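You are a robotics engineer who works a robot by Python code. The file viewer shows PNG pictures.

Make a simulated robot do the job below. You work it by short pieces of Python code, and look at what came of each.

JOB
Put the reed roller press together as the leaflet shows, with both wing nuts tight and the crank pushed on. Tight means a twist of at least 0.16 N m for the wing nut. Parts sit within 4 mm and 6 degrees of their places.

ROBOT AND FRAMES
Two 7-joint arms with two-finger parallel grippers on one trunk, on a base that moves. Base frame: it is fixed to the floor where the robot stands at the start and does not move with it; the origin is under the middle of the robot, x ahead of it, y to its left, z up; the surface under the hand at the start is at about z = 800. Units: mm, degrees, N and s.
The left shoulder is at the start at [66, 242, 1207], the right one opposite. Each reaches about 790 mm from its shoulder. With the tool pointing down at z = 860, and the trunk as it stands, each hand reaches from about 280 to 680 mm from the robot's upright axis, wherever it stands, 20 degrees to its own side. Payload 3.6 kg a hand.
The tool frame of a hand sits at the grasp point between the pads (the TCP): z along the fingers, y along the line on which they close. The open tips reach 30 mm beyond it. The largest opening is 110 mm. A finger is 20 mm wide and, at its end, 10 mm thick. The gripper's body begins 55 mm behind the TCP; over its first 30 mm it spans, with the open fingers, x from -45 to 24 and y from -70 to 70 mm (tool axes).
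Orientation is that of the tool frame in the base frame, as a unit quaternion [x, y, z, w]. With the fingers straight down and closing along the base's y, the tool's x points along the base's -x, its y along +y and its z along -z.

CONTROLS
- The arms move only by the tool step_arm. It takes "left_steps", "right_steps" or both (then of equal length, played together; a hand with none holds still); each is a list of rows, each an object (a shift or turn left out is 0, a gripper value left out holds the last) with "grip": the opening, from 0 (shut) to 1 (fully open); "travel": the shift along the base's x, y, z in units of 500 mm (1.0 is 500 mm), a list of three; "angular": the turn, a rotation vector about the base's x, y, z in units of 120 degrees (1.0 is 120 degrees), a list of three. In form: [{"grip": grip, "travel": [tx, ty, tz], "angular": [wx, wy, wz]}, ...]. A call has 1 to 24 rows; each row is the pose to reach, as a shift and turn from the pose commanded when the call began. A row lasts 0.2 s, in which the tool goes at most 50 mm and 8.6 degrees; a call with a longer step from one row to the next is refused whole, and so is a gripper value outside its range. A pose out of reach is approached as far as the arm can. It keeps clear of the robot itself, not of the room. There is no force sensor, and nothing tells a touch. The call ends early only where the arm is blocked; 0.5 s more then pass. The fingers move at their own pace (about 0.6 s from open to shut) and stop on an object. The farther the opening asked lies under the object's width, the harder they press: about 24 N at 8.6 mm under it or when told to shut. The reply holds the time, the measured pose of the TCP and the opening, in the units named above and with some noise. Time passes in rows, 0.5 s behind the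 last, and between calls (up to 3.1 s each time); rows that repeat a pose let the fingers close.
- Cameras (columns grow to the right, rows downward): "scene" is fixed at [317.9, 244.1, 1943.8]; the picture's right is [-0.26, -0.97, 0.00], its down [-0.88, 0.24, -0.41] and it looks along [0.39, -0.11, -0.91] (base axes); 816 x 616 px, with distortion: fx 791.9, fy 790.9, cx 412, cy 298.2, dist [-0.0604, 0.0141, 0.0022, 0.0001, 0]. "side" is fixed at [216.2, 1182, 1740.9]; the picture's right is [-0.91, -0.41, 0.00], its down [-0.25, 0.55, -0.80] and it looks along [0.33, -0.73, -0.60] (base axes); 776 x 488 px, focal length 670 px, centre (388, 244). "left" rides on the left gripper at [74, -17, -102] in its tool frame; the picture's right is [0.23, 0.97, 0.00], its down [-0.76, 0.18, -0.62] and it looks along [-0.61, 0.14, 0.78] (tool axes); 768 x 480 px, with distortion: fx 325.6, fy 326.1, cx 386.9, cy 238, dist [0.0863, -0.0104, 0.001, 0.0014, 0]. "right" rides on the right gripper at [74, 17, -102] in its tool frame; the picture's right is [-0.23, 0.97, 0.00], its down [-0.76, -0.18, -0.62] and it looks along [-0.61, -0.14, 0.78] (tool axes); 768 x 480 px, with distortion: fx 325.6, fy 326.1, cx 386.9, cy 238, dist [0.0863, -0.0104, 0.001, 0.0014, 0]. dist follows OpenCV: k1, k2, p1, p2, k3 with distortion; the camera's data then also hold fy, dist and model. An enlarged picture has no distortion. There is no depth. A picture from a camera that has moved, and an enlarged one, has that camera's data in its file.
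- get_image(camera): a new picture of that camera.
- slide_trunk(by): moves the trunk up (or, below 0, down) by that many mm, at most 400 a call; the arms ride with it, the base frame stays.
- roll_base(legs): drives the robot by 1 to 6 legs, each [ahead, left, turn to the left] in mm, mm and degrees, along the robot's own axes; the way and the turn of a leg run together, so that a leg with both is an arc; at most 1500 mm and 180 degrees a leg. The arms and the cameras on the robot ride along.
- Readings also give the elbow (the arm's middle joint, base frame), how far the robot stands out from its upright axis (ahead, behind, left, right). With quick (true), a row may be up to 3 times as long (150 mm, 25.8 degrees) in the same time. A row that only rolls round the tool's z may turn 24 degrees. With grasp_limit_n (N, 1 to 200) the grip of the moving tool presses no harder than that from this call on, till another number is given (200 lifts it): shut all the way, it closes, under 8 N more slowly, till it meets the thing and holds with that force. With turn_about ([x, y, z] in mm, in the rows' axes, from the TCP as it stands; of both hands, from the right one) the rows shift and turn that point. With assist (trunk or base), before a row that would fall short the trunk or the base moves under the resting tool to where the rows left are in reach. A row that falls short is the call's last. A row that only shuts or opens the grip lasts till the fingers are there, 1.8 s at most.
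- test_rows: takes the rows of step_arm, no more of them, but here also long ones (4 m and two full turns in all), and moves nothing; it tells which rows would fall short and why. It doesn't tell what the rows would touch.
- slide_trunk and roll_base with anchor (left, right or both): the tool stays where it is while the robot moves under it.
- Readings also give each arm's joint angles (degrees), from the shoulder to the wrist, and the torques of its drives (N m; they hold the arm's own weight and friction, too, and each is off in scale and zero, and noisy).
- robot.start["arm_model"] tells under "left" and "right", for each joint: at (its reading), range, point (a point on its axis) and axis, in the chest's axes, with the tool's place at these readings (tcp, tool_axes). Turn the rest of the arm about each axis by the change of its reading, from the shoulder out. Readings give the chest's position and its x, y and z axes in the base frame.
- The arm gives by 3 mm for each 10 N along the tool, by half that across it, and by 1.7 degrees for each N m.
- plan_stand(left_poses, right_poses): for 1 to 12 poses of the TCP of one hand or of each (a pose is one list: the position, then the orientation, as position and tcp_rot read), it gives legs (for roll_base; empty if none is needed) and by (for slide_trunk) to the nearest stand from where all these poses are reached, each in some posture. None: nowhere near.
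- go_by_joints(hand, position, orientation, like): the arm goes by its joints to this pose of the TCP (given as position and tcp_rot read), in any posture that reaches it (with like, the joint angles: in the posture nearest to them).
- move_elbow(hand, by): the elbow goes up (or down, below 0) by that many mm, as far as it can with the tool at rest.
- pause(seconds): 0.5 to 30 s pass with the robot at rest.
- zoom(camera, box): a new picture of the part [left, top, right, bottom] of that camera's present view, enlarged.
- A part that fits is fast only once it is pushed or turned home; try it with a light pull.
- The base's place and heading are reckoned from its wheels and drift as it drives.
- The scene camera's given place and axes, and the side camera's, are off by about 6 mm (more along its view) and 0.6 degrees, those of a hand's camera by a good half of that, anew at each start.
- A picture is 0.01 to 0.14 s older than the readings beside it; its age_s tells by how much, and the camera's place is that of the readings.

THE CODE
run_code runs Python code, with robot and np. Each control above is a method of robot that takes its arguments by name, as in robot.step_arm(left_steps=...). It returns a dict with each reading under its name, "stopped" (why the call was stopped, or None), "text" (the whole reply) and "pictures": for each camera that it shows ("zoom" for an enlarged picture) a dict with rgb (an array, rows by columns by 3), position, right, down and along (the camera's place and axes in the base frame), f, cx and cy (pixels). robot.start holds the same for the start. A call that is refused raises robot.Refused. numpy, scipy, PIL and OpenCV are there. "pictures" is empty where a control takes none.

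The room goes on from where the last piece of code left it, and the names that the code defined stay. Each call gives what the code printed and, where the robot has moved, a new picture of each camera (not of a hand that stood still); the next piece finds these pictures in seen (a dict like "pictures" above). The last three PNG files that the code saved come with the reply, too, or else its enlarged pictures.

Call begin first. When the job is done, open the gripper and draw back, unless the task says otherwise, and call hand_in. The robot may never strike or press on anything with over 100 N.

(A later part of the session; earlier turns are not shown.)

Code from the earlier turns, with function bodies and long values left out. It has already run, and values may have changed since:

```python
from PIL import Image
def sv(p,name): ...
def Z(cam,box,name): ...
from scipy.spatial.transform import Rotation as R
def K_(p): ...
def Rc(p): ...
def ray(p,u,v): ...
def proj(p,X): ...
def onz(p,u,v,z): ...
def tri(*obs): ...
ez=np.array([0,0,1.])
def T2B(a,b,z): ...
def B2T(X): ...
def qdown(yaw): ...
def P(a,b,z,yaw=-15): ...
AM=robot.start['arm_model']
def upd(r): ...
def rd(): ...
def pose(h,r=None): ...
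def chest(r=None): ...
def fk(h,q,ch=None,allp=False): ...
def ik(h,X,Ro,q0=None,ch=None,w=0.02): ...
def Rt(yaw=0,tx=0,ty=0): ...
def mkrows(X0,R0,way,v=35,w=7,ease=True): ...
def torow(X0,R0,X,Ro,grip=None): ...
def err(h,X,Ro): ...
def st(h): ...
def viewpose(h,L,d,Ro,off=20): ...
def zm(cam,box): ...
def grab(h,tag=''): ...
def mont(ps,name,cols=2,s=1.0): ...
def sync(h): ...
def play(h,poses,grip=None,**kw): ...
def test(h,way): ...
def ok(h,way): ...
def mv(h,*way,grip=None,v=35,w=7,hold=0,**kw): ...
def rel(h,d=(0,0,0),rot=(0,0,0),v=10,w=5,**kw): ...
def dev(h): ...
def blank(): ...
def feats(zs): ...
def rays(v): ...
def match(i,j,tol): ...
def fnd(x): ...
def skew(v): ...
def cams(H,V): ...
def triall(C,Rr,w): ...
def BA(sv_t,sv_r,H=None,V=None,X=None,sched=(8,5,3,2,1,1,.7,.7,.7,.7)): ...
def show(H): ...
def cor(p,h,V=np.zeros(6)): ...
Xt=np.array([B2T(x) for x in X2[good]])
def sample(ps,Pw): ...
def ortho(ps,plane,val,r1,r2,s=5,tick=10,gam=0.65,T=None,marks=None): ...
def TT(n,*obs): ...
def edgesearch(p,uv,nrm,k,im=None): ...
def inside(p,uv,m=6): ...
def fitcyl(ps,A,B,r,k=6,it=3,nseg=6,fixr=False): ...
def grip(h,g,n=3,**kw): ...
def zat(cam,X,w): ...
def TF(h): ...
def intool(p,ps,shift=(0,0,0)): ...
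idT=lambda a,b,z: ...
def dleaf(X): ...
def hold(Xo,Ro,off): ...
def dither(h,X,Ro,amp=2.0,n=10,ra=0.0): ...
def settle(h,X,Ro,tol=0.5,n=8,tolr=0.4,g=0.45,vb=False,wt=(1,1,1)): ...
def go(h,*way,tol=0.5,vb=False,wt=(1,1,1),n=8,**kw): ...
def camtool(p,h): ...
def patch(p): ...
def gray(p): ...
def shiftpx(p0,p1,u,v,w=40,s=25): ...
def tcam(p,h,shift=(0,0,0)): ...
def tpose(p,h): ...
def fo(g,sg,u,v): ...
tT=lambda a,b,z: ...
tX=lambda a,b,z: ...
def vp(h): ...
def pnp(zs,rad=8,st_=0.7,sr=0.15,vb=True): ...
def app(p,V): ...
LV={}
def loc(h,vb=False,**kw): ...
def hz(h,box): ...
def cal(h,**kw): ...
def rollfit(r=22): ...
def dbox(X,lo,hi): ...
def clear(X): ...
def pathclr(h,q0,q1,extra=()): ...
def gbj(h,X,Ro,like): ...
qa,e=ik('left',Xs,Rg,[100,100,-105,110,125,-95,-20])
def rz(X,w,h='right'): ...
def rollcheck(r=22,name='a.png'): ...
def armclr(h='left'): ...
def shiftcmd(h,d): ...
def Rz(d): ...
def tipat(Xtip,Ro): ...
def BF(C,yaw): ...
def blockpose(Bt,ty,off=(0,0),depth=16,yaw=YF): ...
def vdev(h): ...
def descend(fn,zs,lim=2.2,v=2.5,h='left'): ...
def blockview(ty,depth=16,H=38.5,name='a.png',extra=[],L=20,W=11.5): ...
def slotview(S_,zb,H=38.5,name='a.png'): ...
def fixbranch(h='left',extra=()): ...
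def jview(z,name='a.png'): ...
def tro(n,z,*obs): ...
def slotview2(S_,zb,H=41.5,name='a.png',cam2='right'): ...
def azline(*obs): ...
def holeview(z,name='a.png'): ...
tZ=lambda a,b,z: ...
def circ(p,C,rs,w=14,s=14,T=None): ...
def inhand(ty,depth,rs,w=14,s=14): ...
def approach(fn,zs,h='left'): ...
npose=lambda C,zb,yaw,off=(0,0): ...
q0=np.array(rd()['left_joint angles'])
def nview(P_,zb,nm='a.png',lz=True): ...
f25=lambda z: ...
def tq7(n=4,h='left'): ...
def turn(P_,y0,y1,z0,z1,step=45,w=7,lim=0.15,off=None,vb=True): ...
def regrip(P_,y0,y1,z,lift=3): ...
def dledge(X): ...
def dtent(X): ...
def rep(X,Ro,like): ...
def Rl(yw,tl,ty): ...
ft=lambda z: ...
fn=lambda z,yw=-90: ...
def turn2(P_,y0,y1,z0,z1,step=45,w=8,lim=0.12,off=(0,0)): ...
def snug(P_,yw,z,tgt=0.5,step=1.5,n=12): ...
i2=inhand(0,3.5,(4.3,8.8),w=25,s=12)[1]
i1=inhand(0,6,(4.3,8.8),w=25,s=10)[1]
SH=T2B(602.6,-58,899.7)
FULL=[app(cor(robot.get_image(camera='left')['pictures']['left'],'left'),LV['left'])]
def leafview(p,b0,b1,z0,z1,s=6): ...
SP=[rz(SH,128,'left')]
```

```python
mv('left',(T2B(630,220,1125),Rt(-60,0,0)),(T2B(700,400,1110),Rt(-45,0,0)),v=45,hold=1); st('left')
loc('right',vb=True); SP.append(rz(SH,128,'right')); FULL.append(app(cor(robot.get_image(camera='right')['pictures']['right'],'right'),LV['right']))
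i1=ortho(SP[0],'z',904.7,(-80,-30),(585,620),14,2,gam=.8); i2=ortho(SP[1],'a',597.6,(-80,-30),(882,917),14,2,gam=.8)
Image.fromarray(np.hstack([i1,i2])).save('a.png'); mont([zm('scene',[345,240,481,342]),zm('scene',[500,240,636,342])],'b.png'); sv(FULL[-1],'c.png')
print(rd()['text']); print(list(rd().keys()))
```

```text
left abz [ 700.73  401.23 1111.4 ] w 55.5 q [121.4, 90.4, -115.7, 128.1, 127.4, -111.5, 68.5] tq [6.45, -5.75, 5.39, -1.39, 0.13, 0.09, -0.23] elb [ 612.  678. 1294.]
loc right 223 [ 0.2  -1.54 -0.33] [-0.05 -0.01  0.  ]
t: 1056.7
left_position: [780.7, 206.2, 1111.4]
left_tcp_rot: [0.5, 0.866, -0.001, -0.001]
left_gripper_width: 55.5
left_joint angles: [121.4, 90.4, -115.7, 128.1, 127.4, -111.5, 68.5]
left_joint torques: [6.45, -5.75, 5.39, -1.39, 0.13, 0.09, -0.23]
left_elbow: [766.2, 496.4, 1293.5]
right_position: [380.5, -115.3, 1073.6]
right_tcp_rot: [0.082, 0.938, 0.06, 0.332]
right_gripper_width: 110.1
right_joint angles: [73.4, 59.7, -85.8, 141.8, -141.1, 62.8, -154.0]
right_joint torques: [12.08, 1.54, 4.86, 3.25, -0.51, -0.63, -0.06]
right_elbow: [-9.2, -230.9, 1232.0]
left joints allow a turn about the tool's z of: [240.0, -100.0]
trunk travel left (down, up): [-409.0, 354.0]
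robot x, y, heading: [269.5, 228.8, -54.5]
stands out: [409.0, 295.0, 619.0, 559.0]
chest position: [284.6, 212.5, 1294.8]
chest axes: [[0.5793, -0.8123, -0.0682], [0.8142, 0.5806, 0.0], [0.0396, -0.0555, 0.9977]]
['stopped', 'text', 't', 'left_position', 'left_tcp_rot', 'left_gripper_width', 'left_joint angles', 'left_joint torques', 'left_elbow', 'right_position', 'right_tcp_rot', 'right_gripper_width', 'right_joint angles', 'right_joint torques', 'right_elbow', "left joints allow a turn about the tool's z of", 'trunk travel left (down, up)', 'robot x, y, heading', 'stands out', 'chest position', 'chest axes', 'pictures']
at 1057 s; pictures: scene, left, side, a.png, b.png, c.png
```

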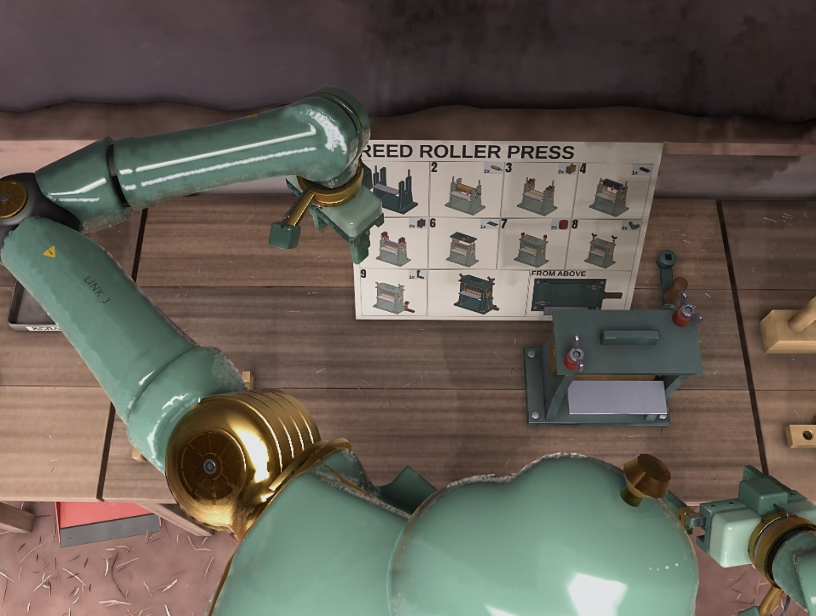

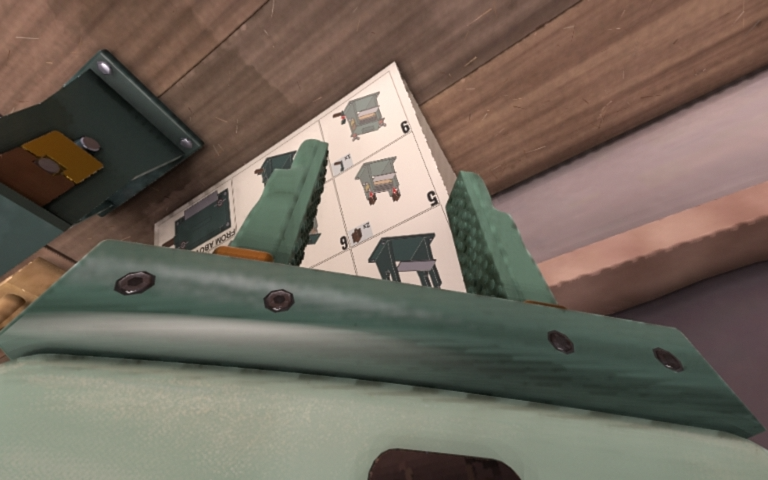

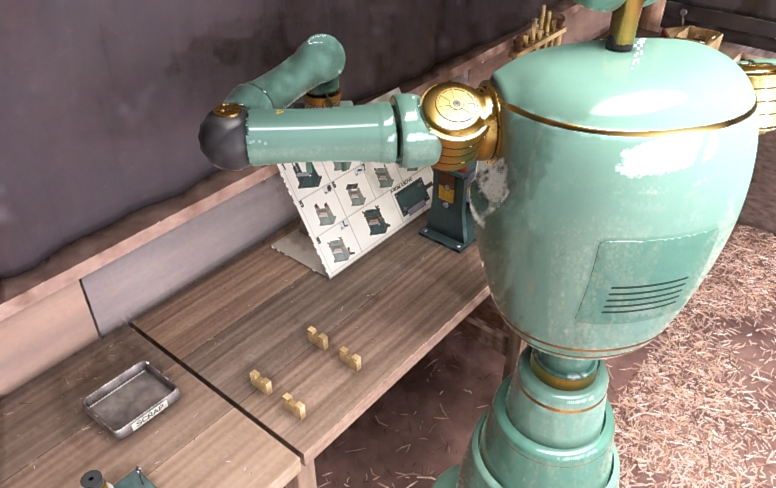

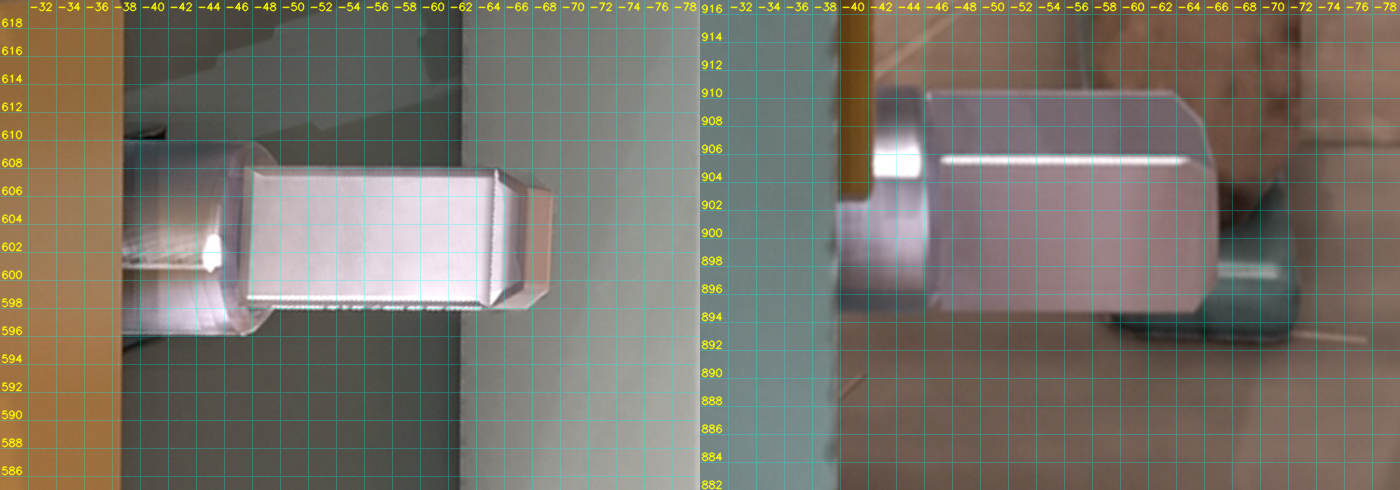

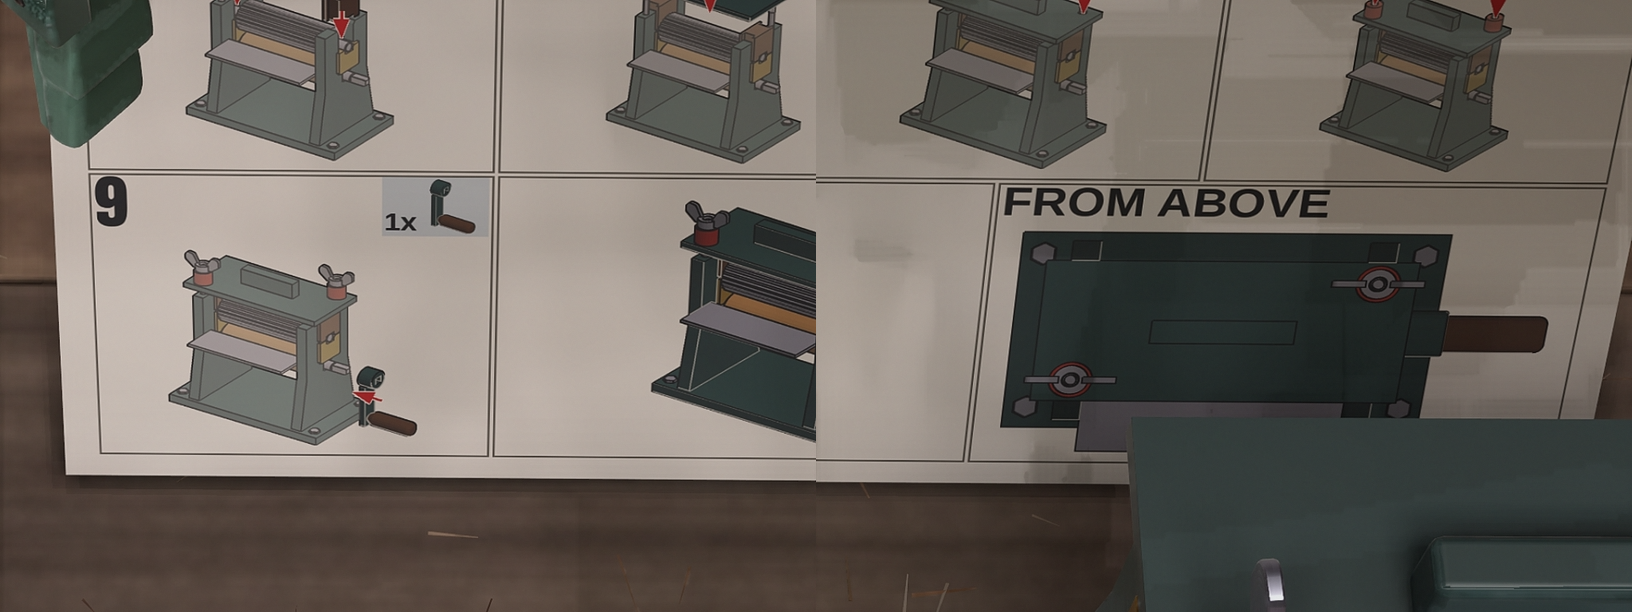

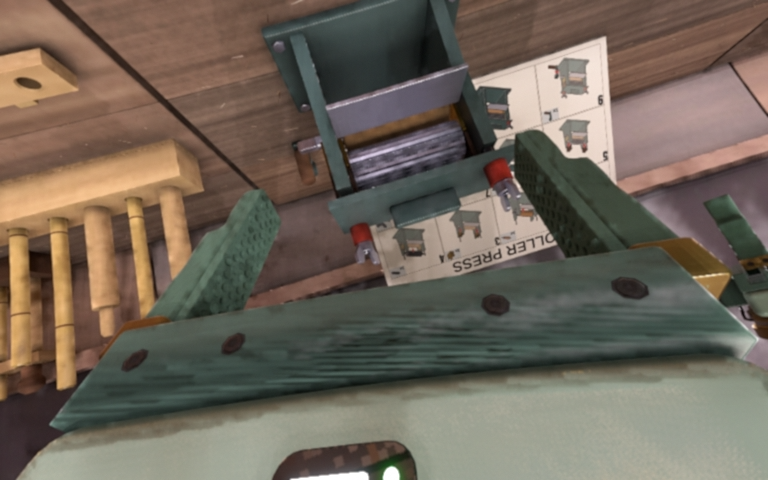

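```python
sc=cor(robot.get_image(camera='scene')['pictures']['scene'],'scene'); pr=FULL[-1]
print('rack',B2T(onz(sc,766,352,800)),B2T(onz(pr,176,141,800)),B2T(onz(pr,0,180,800)),B2T(onz(pr,203,190,835)), 'strip',B2T(onz(sc,789,425,815)),B2T(onz(sc,789,447,815)),'gap',B2T(onz(sc,745,350,800)))
a_r=B2T(onz(pr,176,141,800))[0]+22
def ona(p,u,v,a):
    X0=B2T(p['position']); X1=B2T(onz(p,u,v,p['position'][2]-10)); d=X1-X0; return X0+d*(a-X0[0])/d[0]
for uv in [(172,190),(187,265),(133,200),(150,312),(97,207),(108,336),(58,220),(66,388),(18,230),(20,368)]: print(uv,ona(pr,*uv,a_r))
cp0,cR0=chest(); bx=np.array([269.5,228.8,0]); h0=-54.5
def stand(a,b,psi,dz=0):
    Rr=R.from_euler('z',psi-15-h0,degrees=True).as_matrix(); return (T2B(a,b,0)+Rr@(cp0-bx)+ez*dz,Rr@cR0)
HUB0=T2B(810.8,-90.7,810); HND0=T2B(743.5,-87,820)
STG=T2B(530,-150,810)
PS={'pick':tipat(HND0,Rt(80,0,-8)),'pickup':tipat(HND0+ez*90,Rt(80,0,-8)),'set':tipat(STG+T2B(-67,0,10),Rt(80,0,-8)),'g2':tipat(STG,Rt(0,0,30)),'ins':tipat(T2B(602.9,-57,900),Rt(90,0,-60)),'pre':tipat(T2B(602.9,-110,900),Rt(90,0,-60))}
rg=np.array(AM['right']['range'])
def best(h,X,Ro,ch,n=6):
    out=[]
    for q0 in ([90,30,-90,100,110,-100,60],[90,30,-90,100,-70,100,-100],[60,60,-90,90,110,-60,0],[60,60,-90,90,-70,60,0],[90,30,-90,100,-70,100,100],[40,40,-60,90,0,60,0]):
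        q,e=ik(h,X,Ro,q0,ch); rg=np.array(AM[h]['range']); m=np.minimum(q-rg[:,0],rg[:,1]-q).min()
        if e<0.5: out.append((m,q))
    return out
for S in [(200,100,0,-50),(200,50,10,-50),(200,0,20,-80),(200,100,15,-80),(170,0,20,-80)]:
    ch=stand(*S); print(S,'shoulder',B2T(ch[0]+ch[1]@np.array([19.3,-242,0])).round())
    for k,(X,Ro) in PS.items():
        o=best('right',X,Ro,ch); print('  ',k,[ (round(m),q.round().astype(int).tolist()) for m,q in sorted(o,key=lambda t:-t[0])[:2]])
```

```text
rack [ 657.87 -228.86  800.  ] [ 662.6  -226.26  800.  ] [ 652.73 -424.23  800.  ] [ 735.05 -240.91  835.  ] strip [ 538.81 -235.61  815.  ] [ 506.23 -229.44  815.  ] gap [ 661.2  -196.43  800.  ]
(172, 190) [ 684.6  -254.92  853.22]
(187, 265) [ 684.6  -252.15  960.92]
(133, 200) [ 684.6  -304.49  852.17]
(150, 312) [ 684.6  -301.59 1004.69]
(97, 207) [ 684.6  -348.43  848.23]
(108, 336) [ 684.6  -349.67 1016.97]
(58, 220) [ 684.6  -395.14  851.67]
(66, 388) [ 684.6  -395.88 1058.93]
(18, 230) [ 684.6  -441.    850.61]
(20, 368) [ 684.6  -442.01 1020.85]
(200, 100, 0, -50) shoulder [ 241. -139. 1243.]
   pick [(52, [72, 29, -92, 65, 105, -77, -22]), (52, [69, 29, -85, 65, 102, -81, -21])]
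   pickup [(55, [75, 33, -81, 75, 109, -94, -11]), (52, [82, 34, -91, 75, 112, -87, -13])]
   set [(13, [38, 69, -76, 131, -151, 79, 143]), (13, [60, 69, -101, 131, -148, 71, 151])]
   g2 [(38, [72, 43, -104, 90, 126, -98, 75]), (30, [81, 41, -117, 90, 129, -89, 70])]
   ins [(48, [55, 60, -81, 96, -58, 53, 73]), (48, [64, 60, -95, 96, -48, 49, 68])]
   pre [(52, [62, 64, -92, 92, -48, 58, 60]), (52, [56, 64, -83, 92, -53, 60, 62])]
(200, 50, 10, -50) shoulder [ 282. -178. 1243.]
   pick [(60, [68, 39, -87, 78, 99, -78, -9]), (54, [72, 39, -93, 78, 101, -74, -10])]
   pickup [(57, [75, 44, -83, 87, 107, -91, 0]), (55, [81, 44, -92, 87, 109, -85, -2])]
   set [(6, [48, 71, -95, 138, 63, -75, 27]), (6, [46, 71, -92, 138, 63, -75, 27])]
   g2 [(41, [71, 51, -105, 99, 123, -90, 82]), (31, [78, 49, -116, 99, 124, -83, 79])]
   ins [(37, [2, 39, -8, 107, 117, -84, -45]), (37, [67, 68, -103, 107, -36, 33, 68])]
   pre [(40, [0, 29, 10, 104, 123, -108, -40]), (40, [52, 75, -86, 104, -43, 44, 64])]
(200, 0, 20, -80) shoulder [ 321. -211. 1213.]
   pick [(53, [70, 50, -88, 91, 99, -78, 4]), (53, [73, 50, -92, 91, 100, -76, 4])]
   pickup [(46, [78, 54, -84, 98, 109, -92, 11]), (46, [83, 54, -91, 98, 110, -88, 10])]
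   set []
   g2 [(33, [73, 59, -106, 111, 122, -86, 92]), (33, [79, 58, -113, 111, 122, -82, 90])]
   ins [(24, [64, 79, -100, 120, -39, 20, 81]), (24, [65, 79, -101, 120, -38, 20, 80])]
   pre [(26, [39, 86, -75, 118, -35, 31, 68]), (26, [57, 86, -94, 118, -32, 30, 65])]
(200, 100, 15, -80) shoulder [ 302. -120. 1213.]
   pick [(55, [69, 56, -86, 89, 102, -78, -10]), (55, [71, 56, -90, 89, 103, -76, -11])]
   pickup [(48, [77, 60, -83, 96, 112, -91, -2]), (48, [81, 60, -88, 96, 113, -89, -3])]
   set []
   g2 [(36, [73, 67, -106, 108, 123, -91, 79]), (36, [75, 67, -109, 108, 124, -90, 78])]
   ins [(32, [41, 84, -74, 112, -40, 42, 65]), (32, [58, 84, -93, 112, -36, 41, 63])]
   pre [(37, [33, 89, -69, 107, -35, 51, 53]), (37, [57, 89, -93, 107, -34, 51, 52])]
(170, 0, 20, -80) shoulder [ 291. -211. 1213.]
   pick [(61, [70, 47, -86, 82, 101, -80, -2]), (55, [74, 47, -92, 82, 103, -76, -2])]
   pickup [(53, [78, 51, -82, 90, 111, -93, 6]), (52, [84, 51, -91, 90, 112, -88, 5])]
   set []
   g2 [(38, [74, 58, -105, 105, 126, -88, 88]), (33, [81, 56, -114, 105, 127, -83, 85])]
   ins [(30, [64, 76, -97, 114, -39, 25, 80]), (30, [65, 76, -99, 114, -38, 25, 79])]
   pre [(32, [45, 83, -77, 112, -38, 35, 70]), (32, [59, 83, -93, 112, -34, 34, 67])]
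at 1057 s; pictures: none, as the robot has not moved
```

```python
def dseg(P,A,B):
    d=B-A; t=np.clip((P-A)@d/(d@d),0,1); return np.linalg.norm(P-A-t*d)
DOW=[(685,-254,1005,14),(685,-303,1010,10),(685,-349,1020,14),(685,-395,1062,10),(685,-441,1025,10),(685,-490,1065,14)]
def drack(X):
    P=B2T(X); return min([dseg(P,np.array([a,b,800.]),np.array([a,b,z]))-r for a,b,z,r in DOW]+[dbox(X,(655,-600,800),(722,-226,853))])
def dframe(X): return min(dbox(X,(540,-42,800),(665,128,996)),dbox(X,(558,-51,985),(647,137,1021)),dbox(X,(608,-55,1000),(656,-6,1043)),dbox(X,(549,92,1000),(597,140,1043)),dbox(X,(597,-68,894),(609,-40,906)),dbox(X,(533,-67,800),(677,152,816)))
HP=np.array([[x,y,z] for x in(-24,0,24) for y in(-70,-35,0,35,70) for z in(-55,-80,-105)]+[[-45,y,z] for y in(-25,25) for z in(-55,-85,-110)],float)
def hclr(h,q,ch=None):
    X,Ro=fk(h,q,ch); P_=fk(h,q,ch,allp=True); obs={'rack':drack,'frame':dframe,'leaf':dleaf,'ledge':dledge,'table':lambda X:X[2]-800}
    pts=[(X+Ro.apply(g),0,'body') for g in HP]+[(X+Ro.apply([78,17 if h=='right' else -17,-108]),26,'cam')]+[(X+Ro.apply([0,0,-s]),r,'neck') for s,r in((115,42),(140,50),(185,55))]
    pts+=[(P_[3]*(1-s)+P_[5]*s,52,'fore') for s in np.linspace(0,1,8)]
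    return {k:min((round(f(p)-r),n) for p,r,n in pts) for k,f in obs.items()}
ch=stand(190,100,0,-60)
STG=T2B(530,-160,810); PS.update(set=tipat(STG+T2B(-67,0,10),Rt(80,0,-8)),g2=tipat(STG,Rt(0,0,30)),pre=tipat(T2B(602.9,-90,900),Rt(90,0,-60)))
for k,l in (('pick',[72,29,-92,65,105,-77,-22]),('set',[55,69,-95,130,60,-75,20]),('g2',[72,43,-104,90,126,-98,75]),('pre',[60,64,-90,92,130,-58,-120]),('ins',[60,60,-88,96,125,-53,-107])):
    q,e=ik('right',*PS[k],l,ch); print(k,q.round(),round(e,1),hclr('right',q,ch))
grip('right',45,2)
mv('right',(T2B(350,-200,1135),Rt(0,-12,-30)),v=35,hold=1); st('right')
Xt,Rtt=T2B(380,-190,1135),Rt(5); q0=np.array(rd()['right_joint angles']); qa,e=ik('right',Xt,Rtt,[95,45,-90,115,120,-100,20]); print(qa.round(),e)
for s in np.linspace(0,1,9):
    q=q0*(1-s)+qa*s; print(B2T(fk('right',q)[0]).round(),min(hclr('right',q).values()))
```

```text
pick [ 73.  28. -91.  62. 107. -79. -23.] 0.0 {'rack': (39, 'cam'), 'frame': (24, 'body'), 'leaf': (30, 'body'), 'ledge': (85, 'body'), 'table': (101, 'body')}
set [ 57.  71. -95. 131.  76. -73.   7.] 0.0 {'rack': (139, 'body'), 'frame': (101, 'body'), 'leaf': (239, 'body'), 'ledge': (363, 'body'), 'table': (101, 'body')}
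g2 [  73.   44. -104.   88.  128. -100.   74.] 0.0 {'rack': (34, 'fore'), 'frame': (22, 'body'), 'leaf': (144, 'body'), 'ledge': (203, 'fore'), 'table': (61, 'body')}
pre [ 62.  62. -89.  93. 160. -57. -85.] 0.0 {'rack': (16, 'neck'), 'frame': (88, 'body'), 'leaf': (162, 'body'), 'ledge': (222, 'body'), 'table': (75, 'cam')}
ins [ 60.  59. -86.  95. 153. -53. -80.] 0.0 {'rack': (14, 'neck'), 'frame': (56, 'body'), 'leaf': (139, 'body'), 'ledge': (222, 'body'), 'table': (75, 'cam')}
Traceback (most recent call last):
  File "code143", line 18, in <module>
    mv('right',(T2B(350,-200,1135),Rt(0,-12,-30)),v=35,hold=1); st('right')
    ~~^^^^^^^^^^^^^^^^^^^^^^^^^^^^^^^^^^^^^^^^^^^^^^^^^^^^^^^^
  File "code14", line 20, in mv
    if not t.startswith('every row'): raise RuntimeError('not moved: '+t)
                                      ^^^^^^^^^^^^^^^^^^^^^^^^^^^^^^^^^^^
RuntimeError: not moved: right hand would fall short: row 3, 4 (row 3: joint 3, 7 at its end (1 is at the shoulder); short by 50.0 mm and 2.0 degrees; another posture of the arm reaches the last pose; with assist the robot looks for a place from which the rows are in reach)
at 1058 s; pictures: scene, right, side
```

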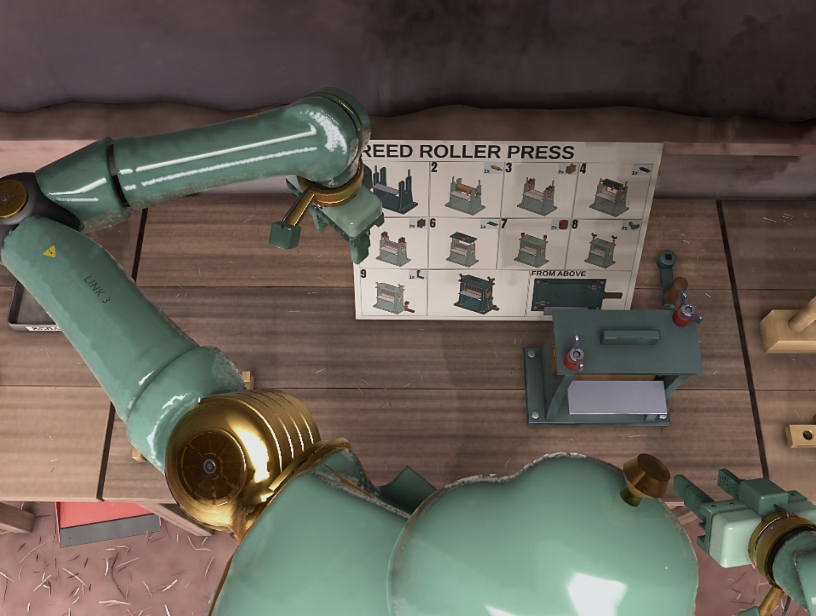

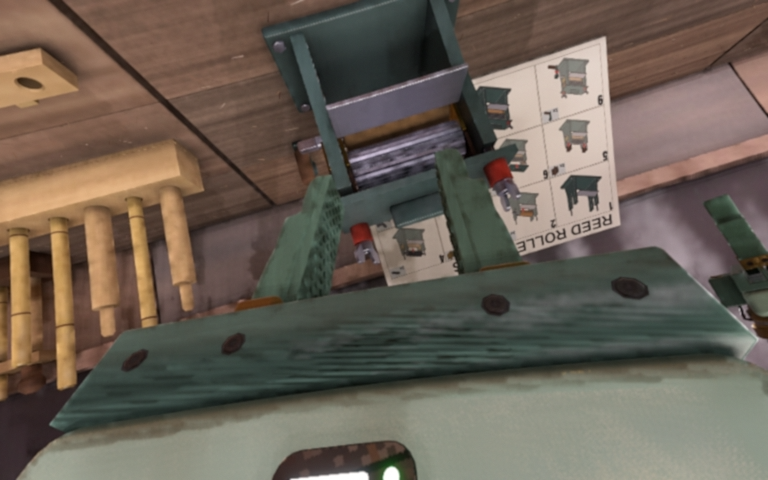

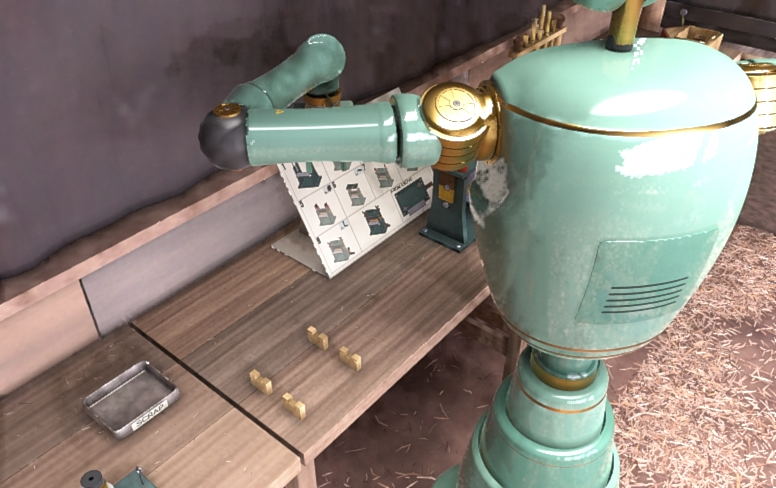

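```python
pr=FULL[-1]; p2=app(cor(seen['right'],'right'),LV['right']); print('dowel1 top',ona(p2,187,311,685),ona(p2,181,284,685))
print(test('right',[(T2B(370,-120,1120),Rt(-25,-12,-30))]))
mv('right',(T2B(370,-120,1120),Rt(-25,-12,-30)),v=30,hold=1); st('right')
Xt,Rtt=T2B(380,-190,1135),Rt(5); q0=np.array(rd()['right_joint angles']); qa,e=ik('right',Xt,Rtt,[95,45,-90,115,120,-100,20]); print(qa.round(),e)
for s in np.linspace(0,1,9):
    q=q0*(1-s)+qa*s; print(B2T(fk('right',q)[0]).round(),min(hclr('right',q).values()))
```

```text
dowel1 top [ 685.   -260.62 1017.76] [ 685.   -263.01  982.64]
every row is in reach
right abz [ 370.08 -121.97 1120.4 ] w 44.7 q [81.5, 71.0, -79.2, 137.6, -131.2, 76.0, -149.4] tq [11.67, 1.87, 5.32, 1.35, -0.58, -0.58, -0.08] elb [  -5. -221. 1272.]
[ 104.   53.  -98.  107.  131. -108.   43.] 0.005951294667147567
[ 368. -122. 1121.] (247, 'body')
[ 399.  -52. 1155.] (247, 'body')
[ 437.  -26. 1223.] (241, 'body')
[ 481.  -60. 1285.] (255, 'body')
[ 515. -133. 1301.] (262, 'body')
[ 523. -206. 1264.] (252, 'body')
[ 495. -240. 1199.] (233, 'body')
[ 441. -228. 1147.] (229, 'body')
[ 380. -190. 1135.] (242, 'body')
at 1059 s; pictures: scene, right, side
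```

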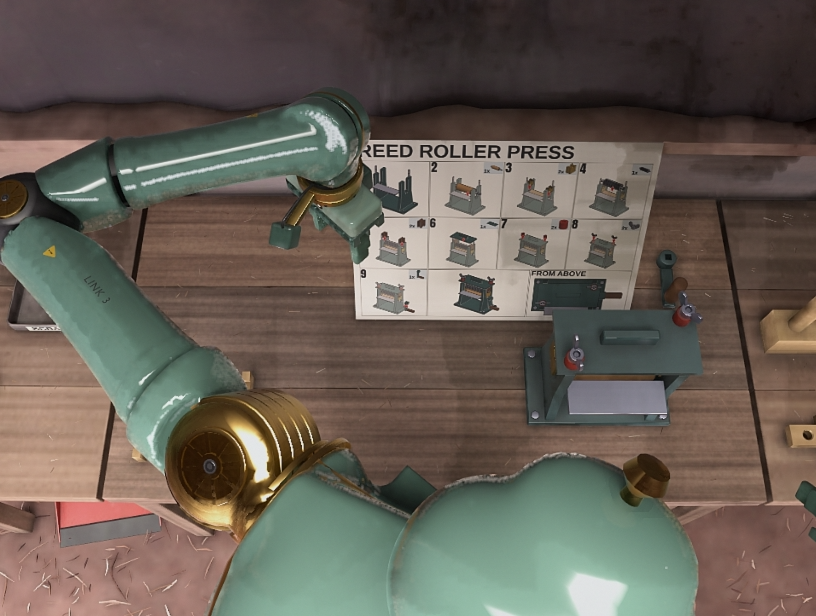

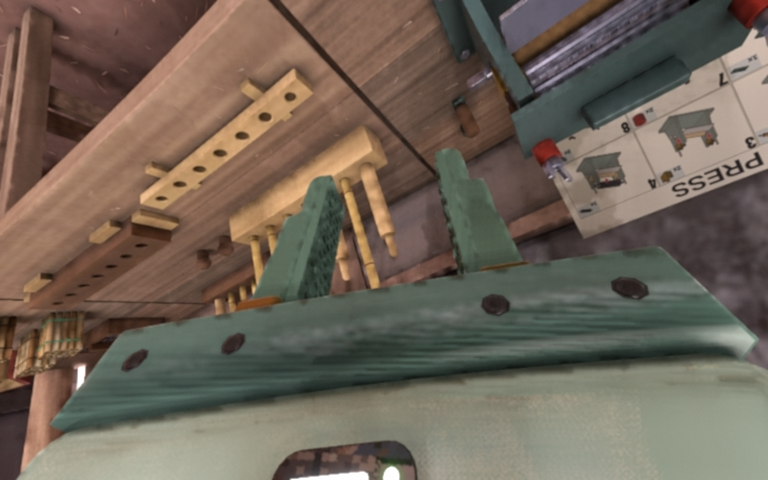

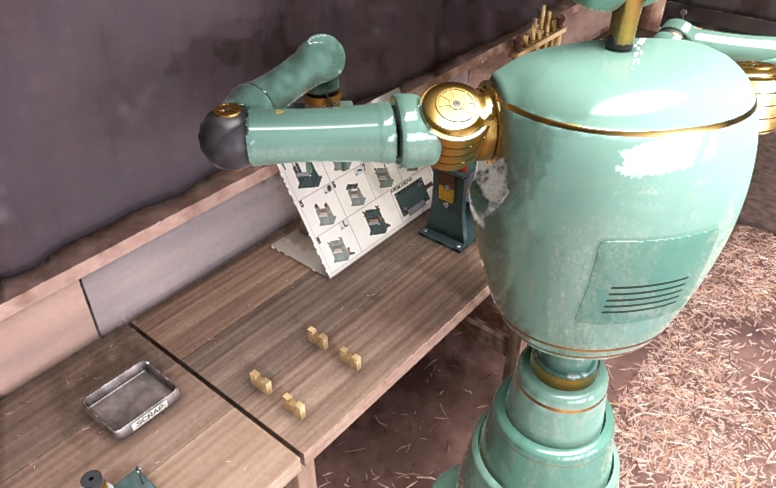

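```python
loc('right',vb=True); p3=app(cor(seen['right'],'right'),LV['right'])
TT('dowel1 tip',(p2,187,310),(p3,393,255)); TT('dowel1 base',(p2,171,190),(p3,367,166)); TT('dowel3 tip',(p2,108,335),(p3,346,279)); TT('rack corner',(p2,176,141),(p3,364,126))
gbj('right',Xt,Rtt,qa); st('right')
r=upd(robot.roll_base(legs=[[113,-154.4,0],[0,0,39.5]])); print(r['stopped'],r['robot x, y, heading'],B2T(np.r_[r['robot x, y, heading'][:2],0])); sync('left'); sync('right'); st('left'); st('right')
```

```text
loc right 150 [ 0.54 -1.23  1.14] [ 0.09 -0.01 -0.06]
dowel1 tip [ 678.03 -256.4  1018.52] [0.6, 0.6]
dowel1 base [ 675.87 -250.58  859.73] [0.3, 0.3]
dowel3 tip [ 683.86 -349.03 1016.85] [0.2, 0.2]
rack corner [ 666.23 -228.45  797.42] [0.5, 0.5]
None (array([0.5 , 0.53, 1.5 ]), array([ 0.32,  0.17, -0.21]))
right abz [ 380.5  -189.47 1136.5 ] w 44.7 q [105.0, 53.1, -98.7, 106.9, 130.7, -107.0, 42.9] tq [17.37, -2.59, 6.01, -0.11, -0.2, -0.06, -0.09] elb [  92. -230. 1331.]
None [206.3, 53.5, -15.4] [185.42 105.07   0.  ]
left abz [ 508.35  501.77 1111.6 ] w 55.5 q [121.2, 90.4, -115.8, 128.1, 127.1, -111.2, 68.5] tq [6.86, -6.0, 5.3, -1.21, 0.18, -0.04, -0.19] elb [ 263.  659. 1295.]
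right abz [ 634.47 -159.   1136.  ] w 44.7 q [105.0, 53.1, -98.8, 106.9, 130.7, -107.1, 42.9] tq [16.26, -1.5, 6.18, 0.34, -0.32, 0.16, -0.1] elb [ 439. -375. 1332.]
at 1069 s; pictures: scene, right, left, side, 2301_zoom.png, 2302_zoom.png, 2303_zoom.png
```

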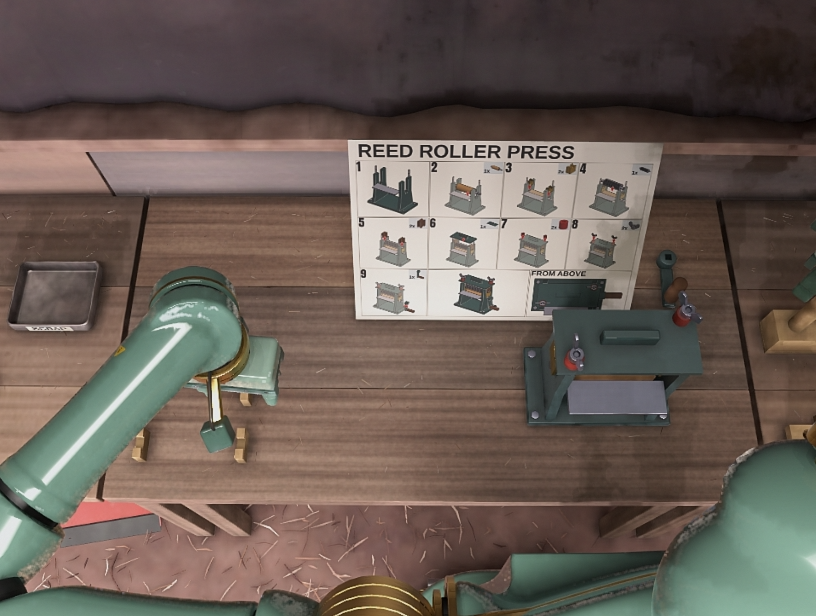

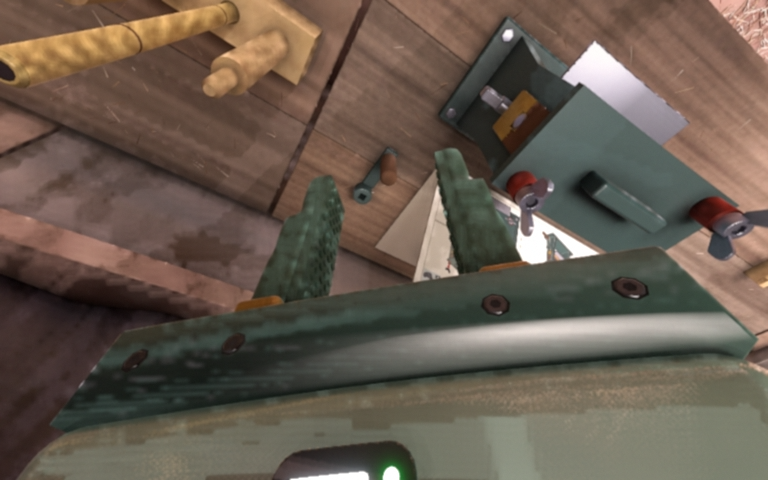

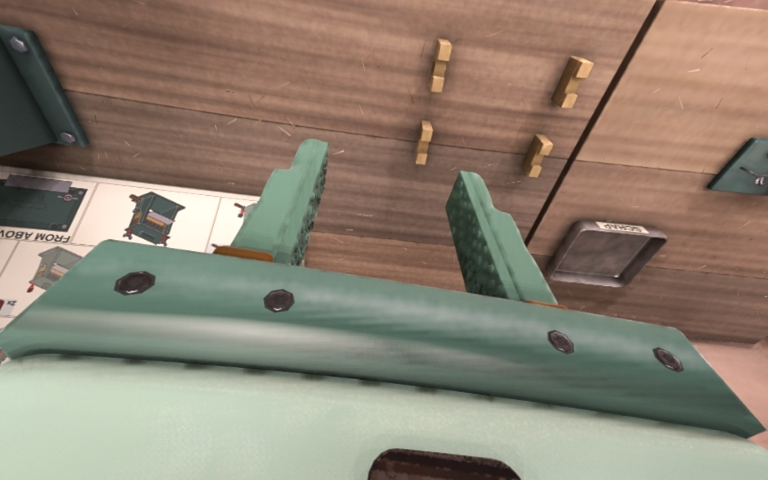

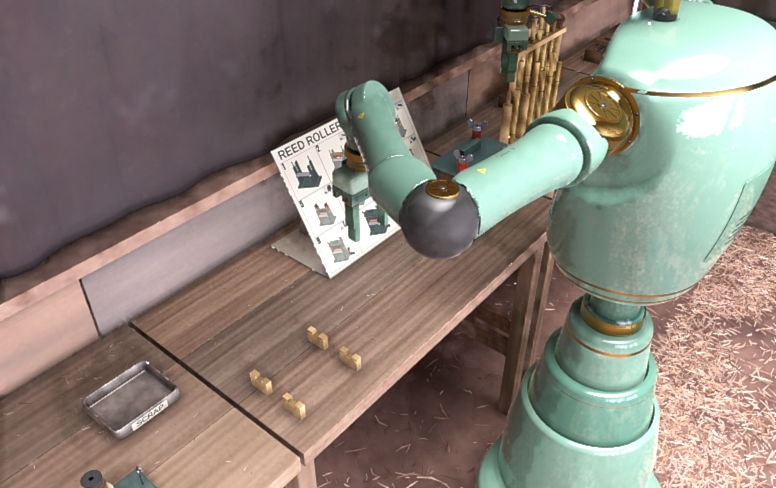

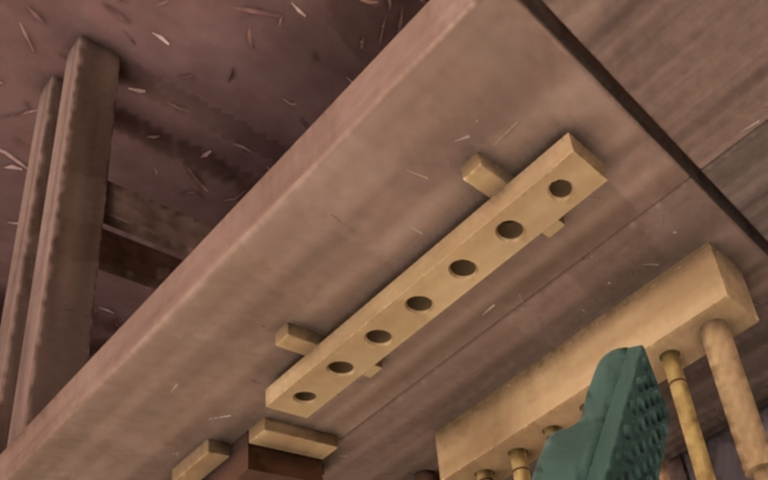

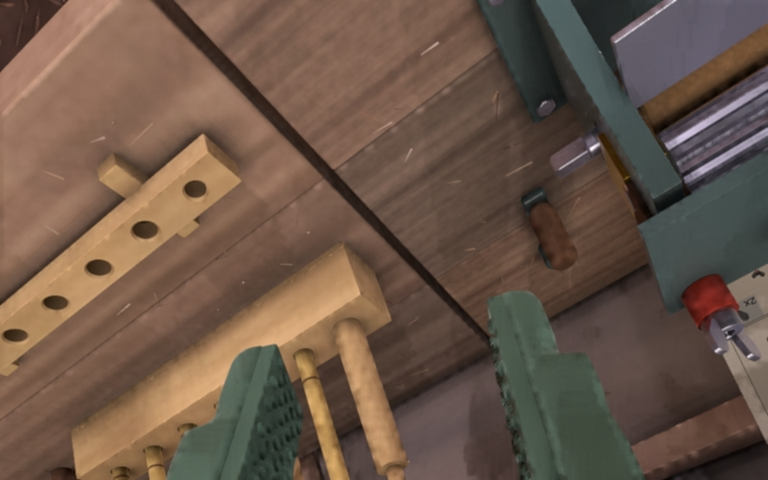

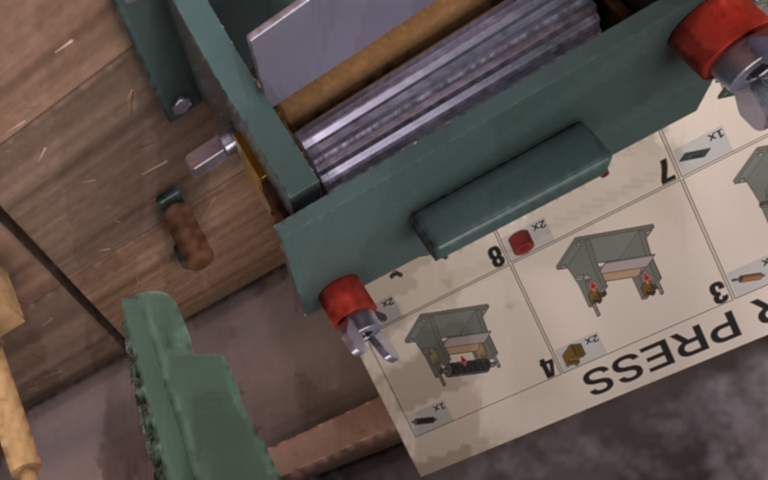

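```python
OBS=[]
def drift(h,**kw):
    X,Ro=loc(h,vb=True,**kw); X0,R0=tpose(app(LV[h+'z'][0],np.zeros(6)),h),None
    xr,Rr_=vp(h); print(h,B2T(X-xr),B2T(np.degrees((Ro*Rr_.inv()).as_rotvec()))); OBS.append((h,xr,Rr_,X,Ro,LV[h+'n']))
for h in ('left','right'): drift(h,rad=25,st_=8,sr=1.0)
```

```text
loc left 181 [ 2.25 -0.72 -1.83] [-0.03  0.09 -0.16]
left [-1.94  2.2   1.01] [-0.02 -0.04  0.18]
loc right 98 [1.93 1.09 2.15] [-0.06  0.21 -0.24]
right [ 0.75  3.2  -0.92] [ 0.04 -0.04  0.32]
at 1069 s; pictures: 2312_zoom.png, 2313_zoom.png, 2314_zoom.png
```

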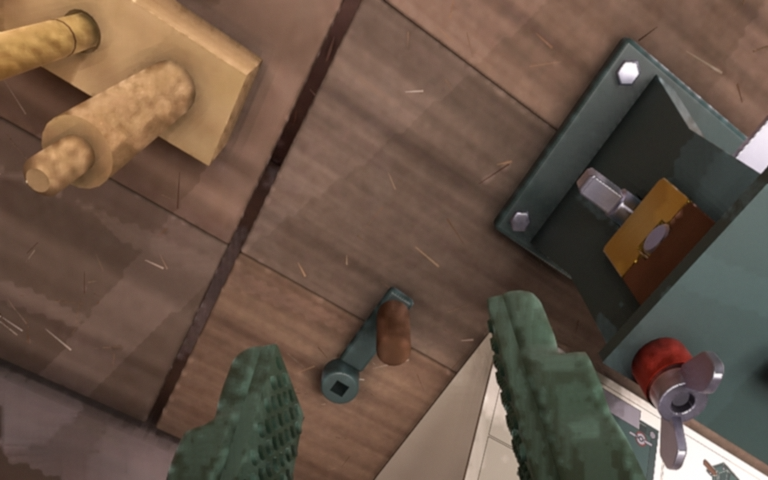

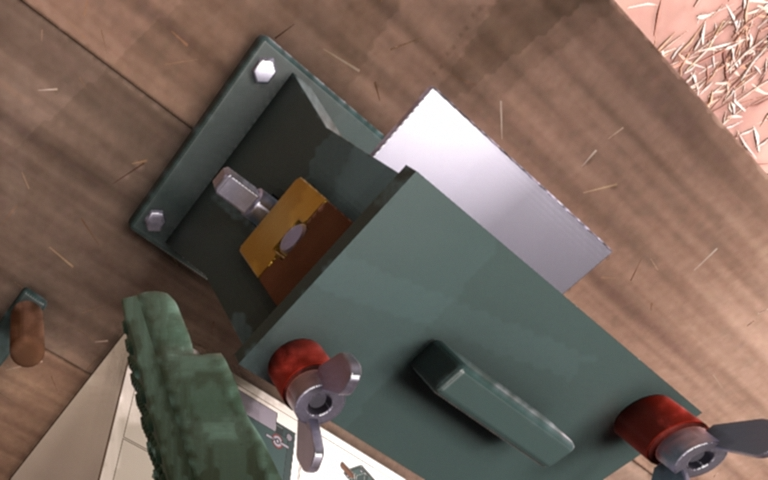

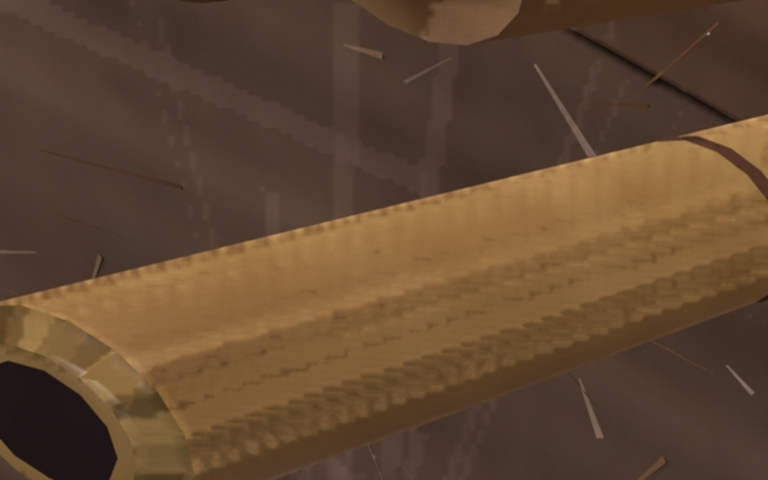

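```python
class Drift:
    "my own bookkeeping: turns wheel-reckoned readings into my map's frame and back"
    def __init__(s,rb): s.rb=rb; s.set(0.25,T2B(571,171,0),T2B(-0.6,2.7,0))
    def set(s,deg,c,d): s.Q=R.from_euler('z',deg,degrees=True); s.t=c+d-s.Q.apply(c)
    def P(s,x): return s.Q.apply(np.array(x,float))+s.t
    def pic(s,p):
        p=dict(p); p['position']=s.P(p['position'])
        for k in ('right','down','along'): p[k]=s.Q.apply(np.array(p[k],float))
        return p
    def out(s,r,cam=None):
        r=dict(r)
        for h in ('left','right'):
            if h+'_position' in r:
                r[h+'_position']=s.P(r[h+'_position']); r[h+'_elbow']=s.P(r[h+'_elbow']); r[h+'_tcp_rot']=(s.Q*R.from_quat(r[h+'_tcp_rot'])).as_quat()
        if 'chest position' in r: r['chest position']=s.P(r['chest position']); r['chest axes']=s.Q.apply(np.array(r['chest axes']))
        r['pictures']={k:(s.pic(p) if (cam or k) in ('left','right') else p) for k,p in r.get('pictures',{}).items()}
        return r
    def rows(s,kw):
        kw=dict(kw)
        for k in ('left_steps','right_steps'):
            if k in kw: kw[k]=[{n:([float(x) for x in s.Q.inv().apply(v)] if n in('travel','angular') else v) for n,v in row.items()} for row in kw[k]]
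        return kw
    def step_arm(s,**kw): return s.out(s.rb.step_arm(**s.rows(kw)))
    def test_rows(s,**kw): return s.rb.test_rows(**s.rows(kw))
    def zoom(s,camera,box): return s.out(s.rb.zoom(camera=camera,box=box),camera)
    def go_by_joints(s,hand,position,orientation,like):
        return s.out(s.rb.go_by_joints(hand=hand,position=[float(x) for x in s.Q.inv().apply(np.array(position)-s.t)],orientation=[float(x) for x in (s.Q.inv()*R.from_quat(orientation)).as_quat()],like=like))
    def __getattr__(s,n):
        f=getattr(s.rb,n)
        return (lambda **kw: s.out(f(**kw))) if n in('get_image','pause','slide_trunk','move_elbow','roll_base') else f
RAW=robot; RB=Drift(RAW); robot=RB
upd(robot.pause(seconds=0.5)); sync('left'); sync('right')
for h in ('left','right'): cal(h)
p4=app(cor(robot.get_image(camera='right')['pictures']['right'],'right'),LV['right'])
TT('dowel1 tip',(p2,187,310),(p3,393,255),(p4,210,90))
print('bamboo base',B2T(onz(p4,232,13,850)),'tip',[B2T(onz(p4,7,73,z)).round() for z in (1060,1080,1100)])
print('rack',B2T(onz(p4,322,31,850)),B2T(onz(p4,296,83,850)))
SP.append(rz(SH,128,'right')); sv(SP[-1],'a.png'); print(B2T(SP[-1]['position']))
```

```text
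cal 174 [-0.61  0.04  0.5 ] [-0.02 -0.    0.02]
cal 106 [ 0.56  1.34 -1.01] [ 0.05 -0.06 -0.02]
dowel1 tip [ 679.62 -256.6  1018.09] [0.6, 1.1, 1.1]
bamboo base [ 680.5  -300.26  850.  ] tip [array([ 702., -322., 1060.]), array([ 688., -307., 1080.]), array([ 673., -293., 1100.])]
rack [ 647.6  -222.87  850.  ] [ 705.31 -228.1   850.  ]
[ 573.27 -193.79 1237.34]
at 1069 s; pictures: scene, side, a.png
```

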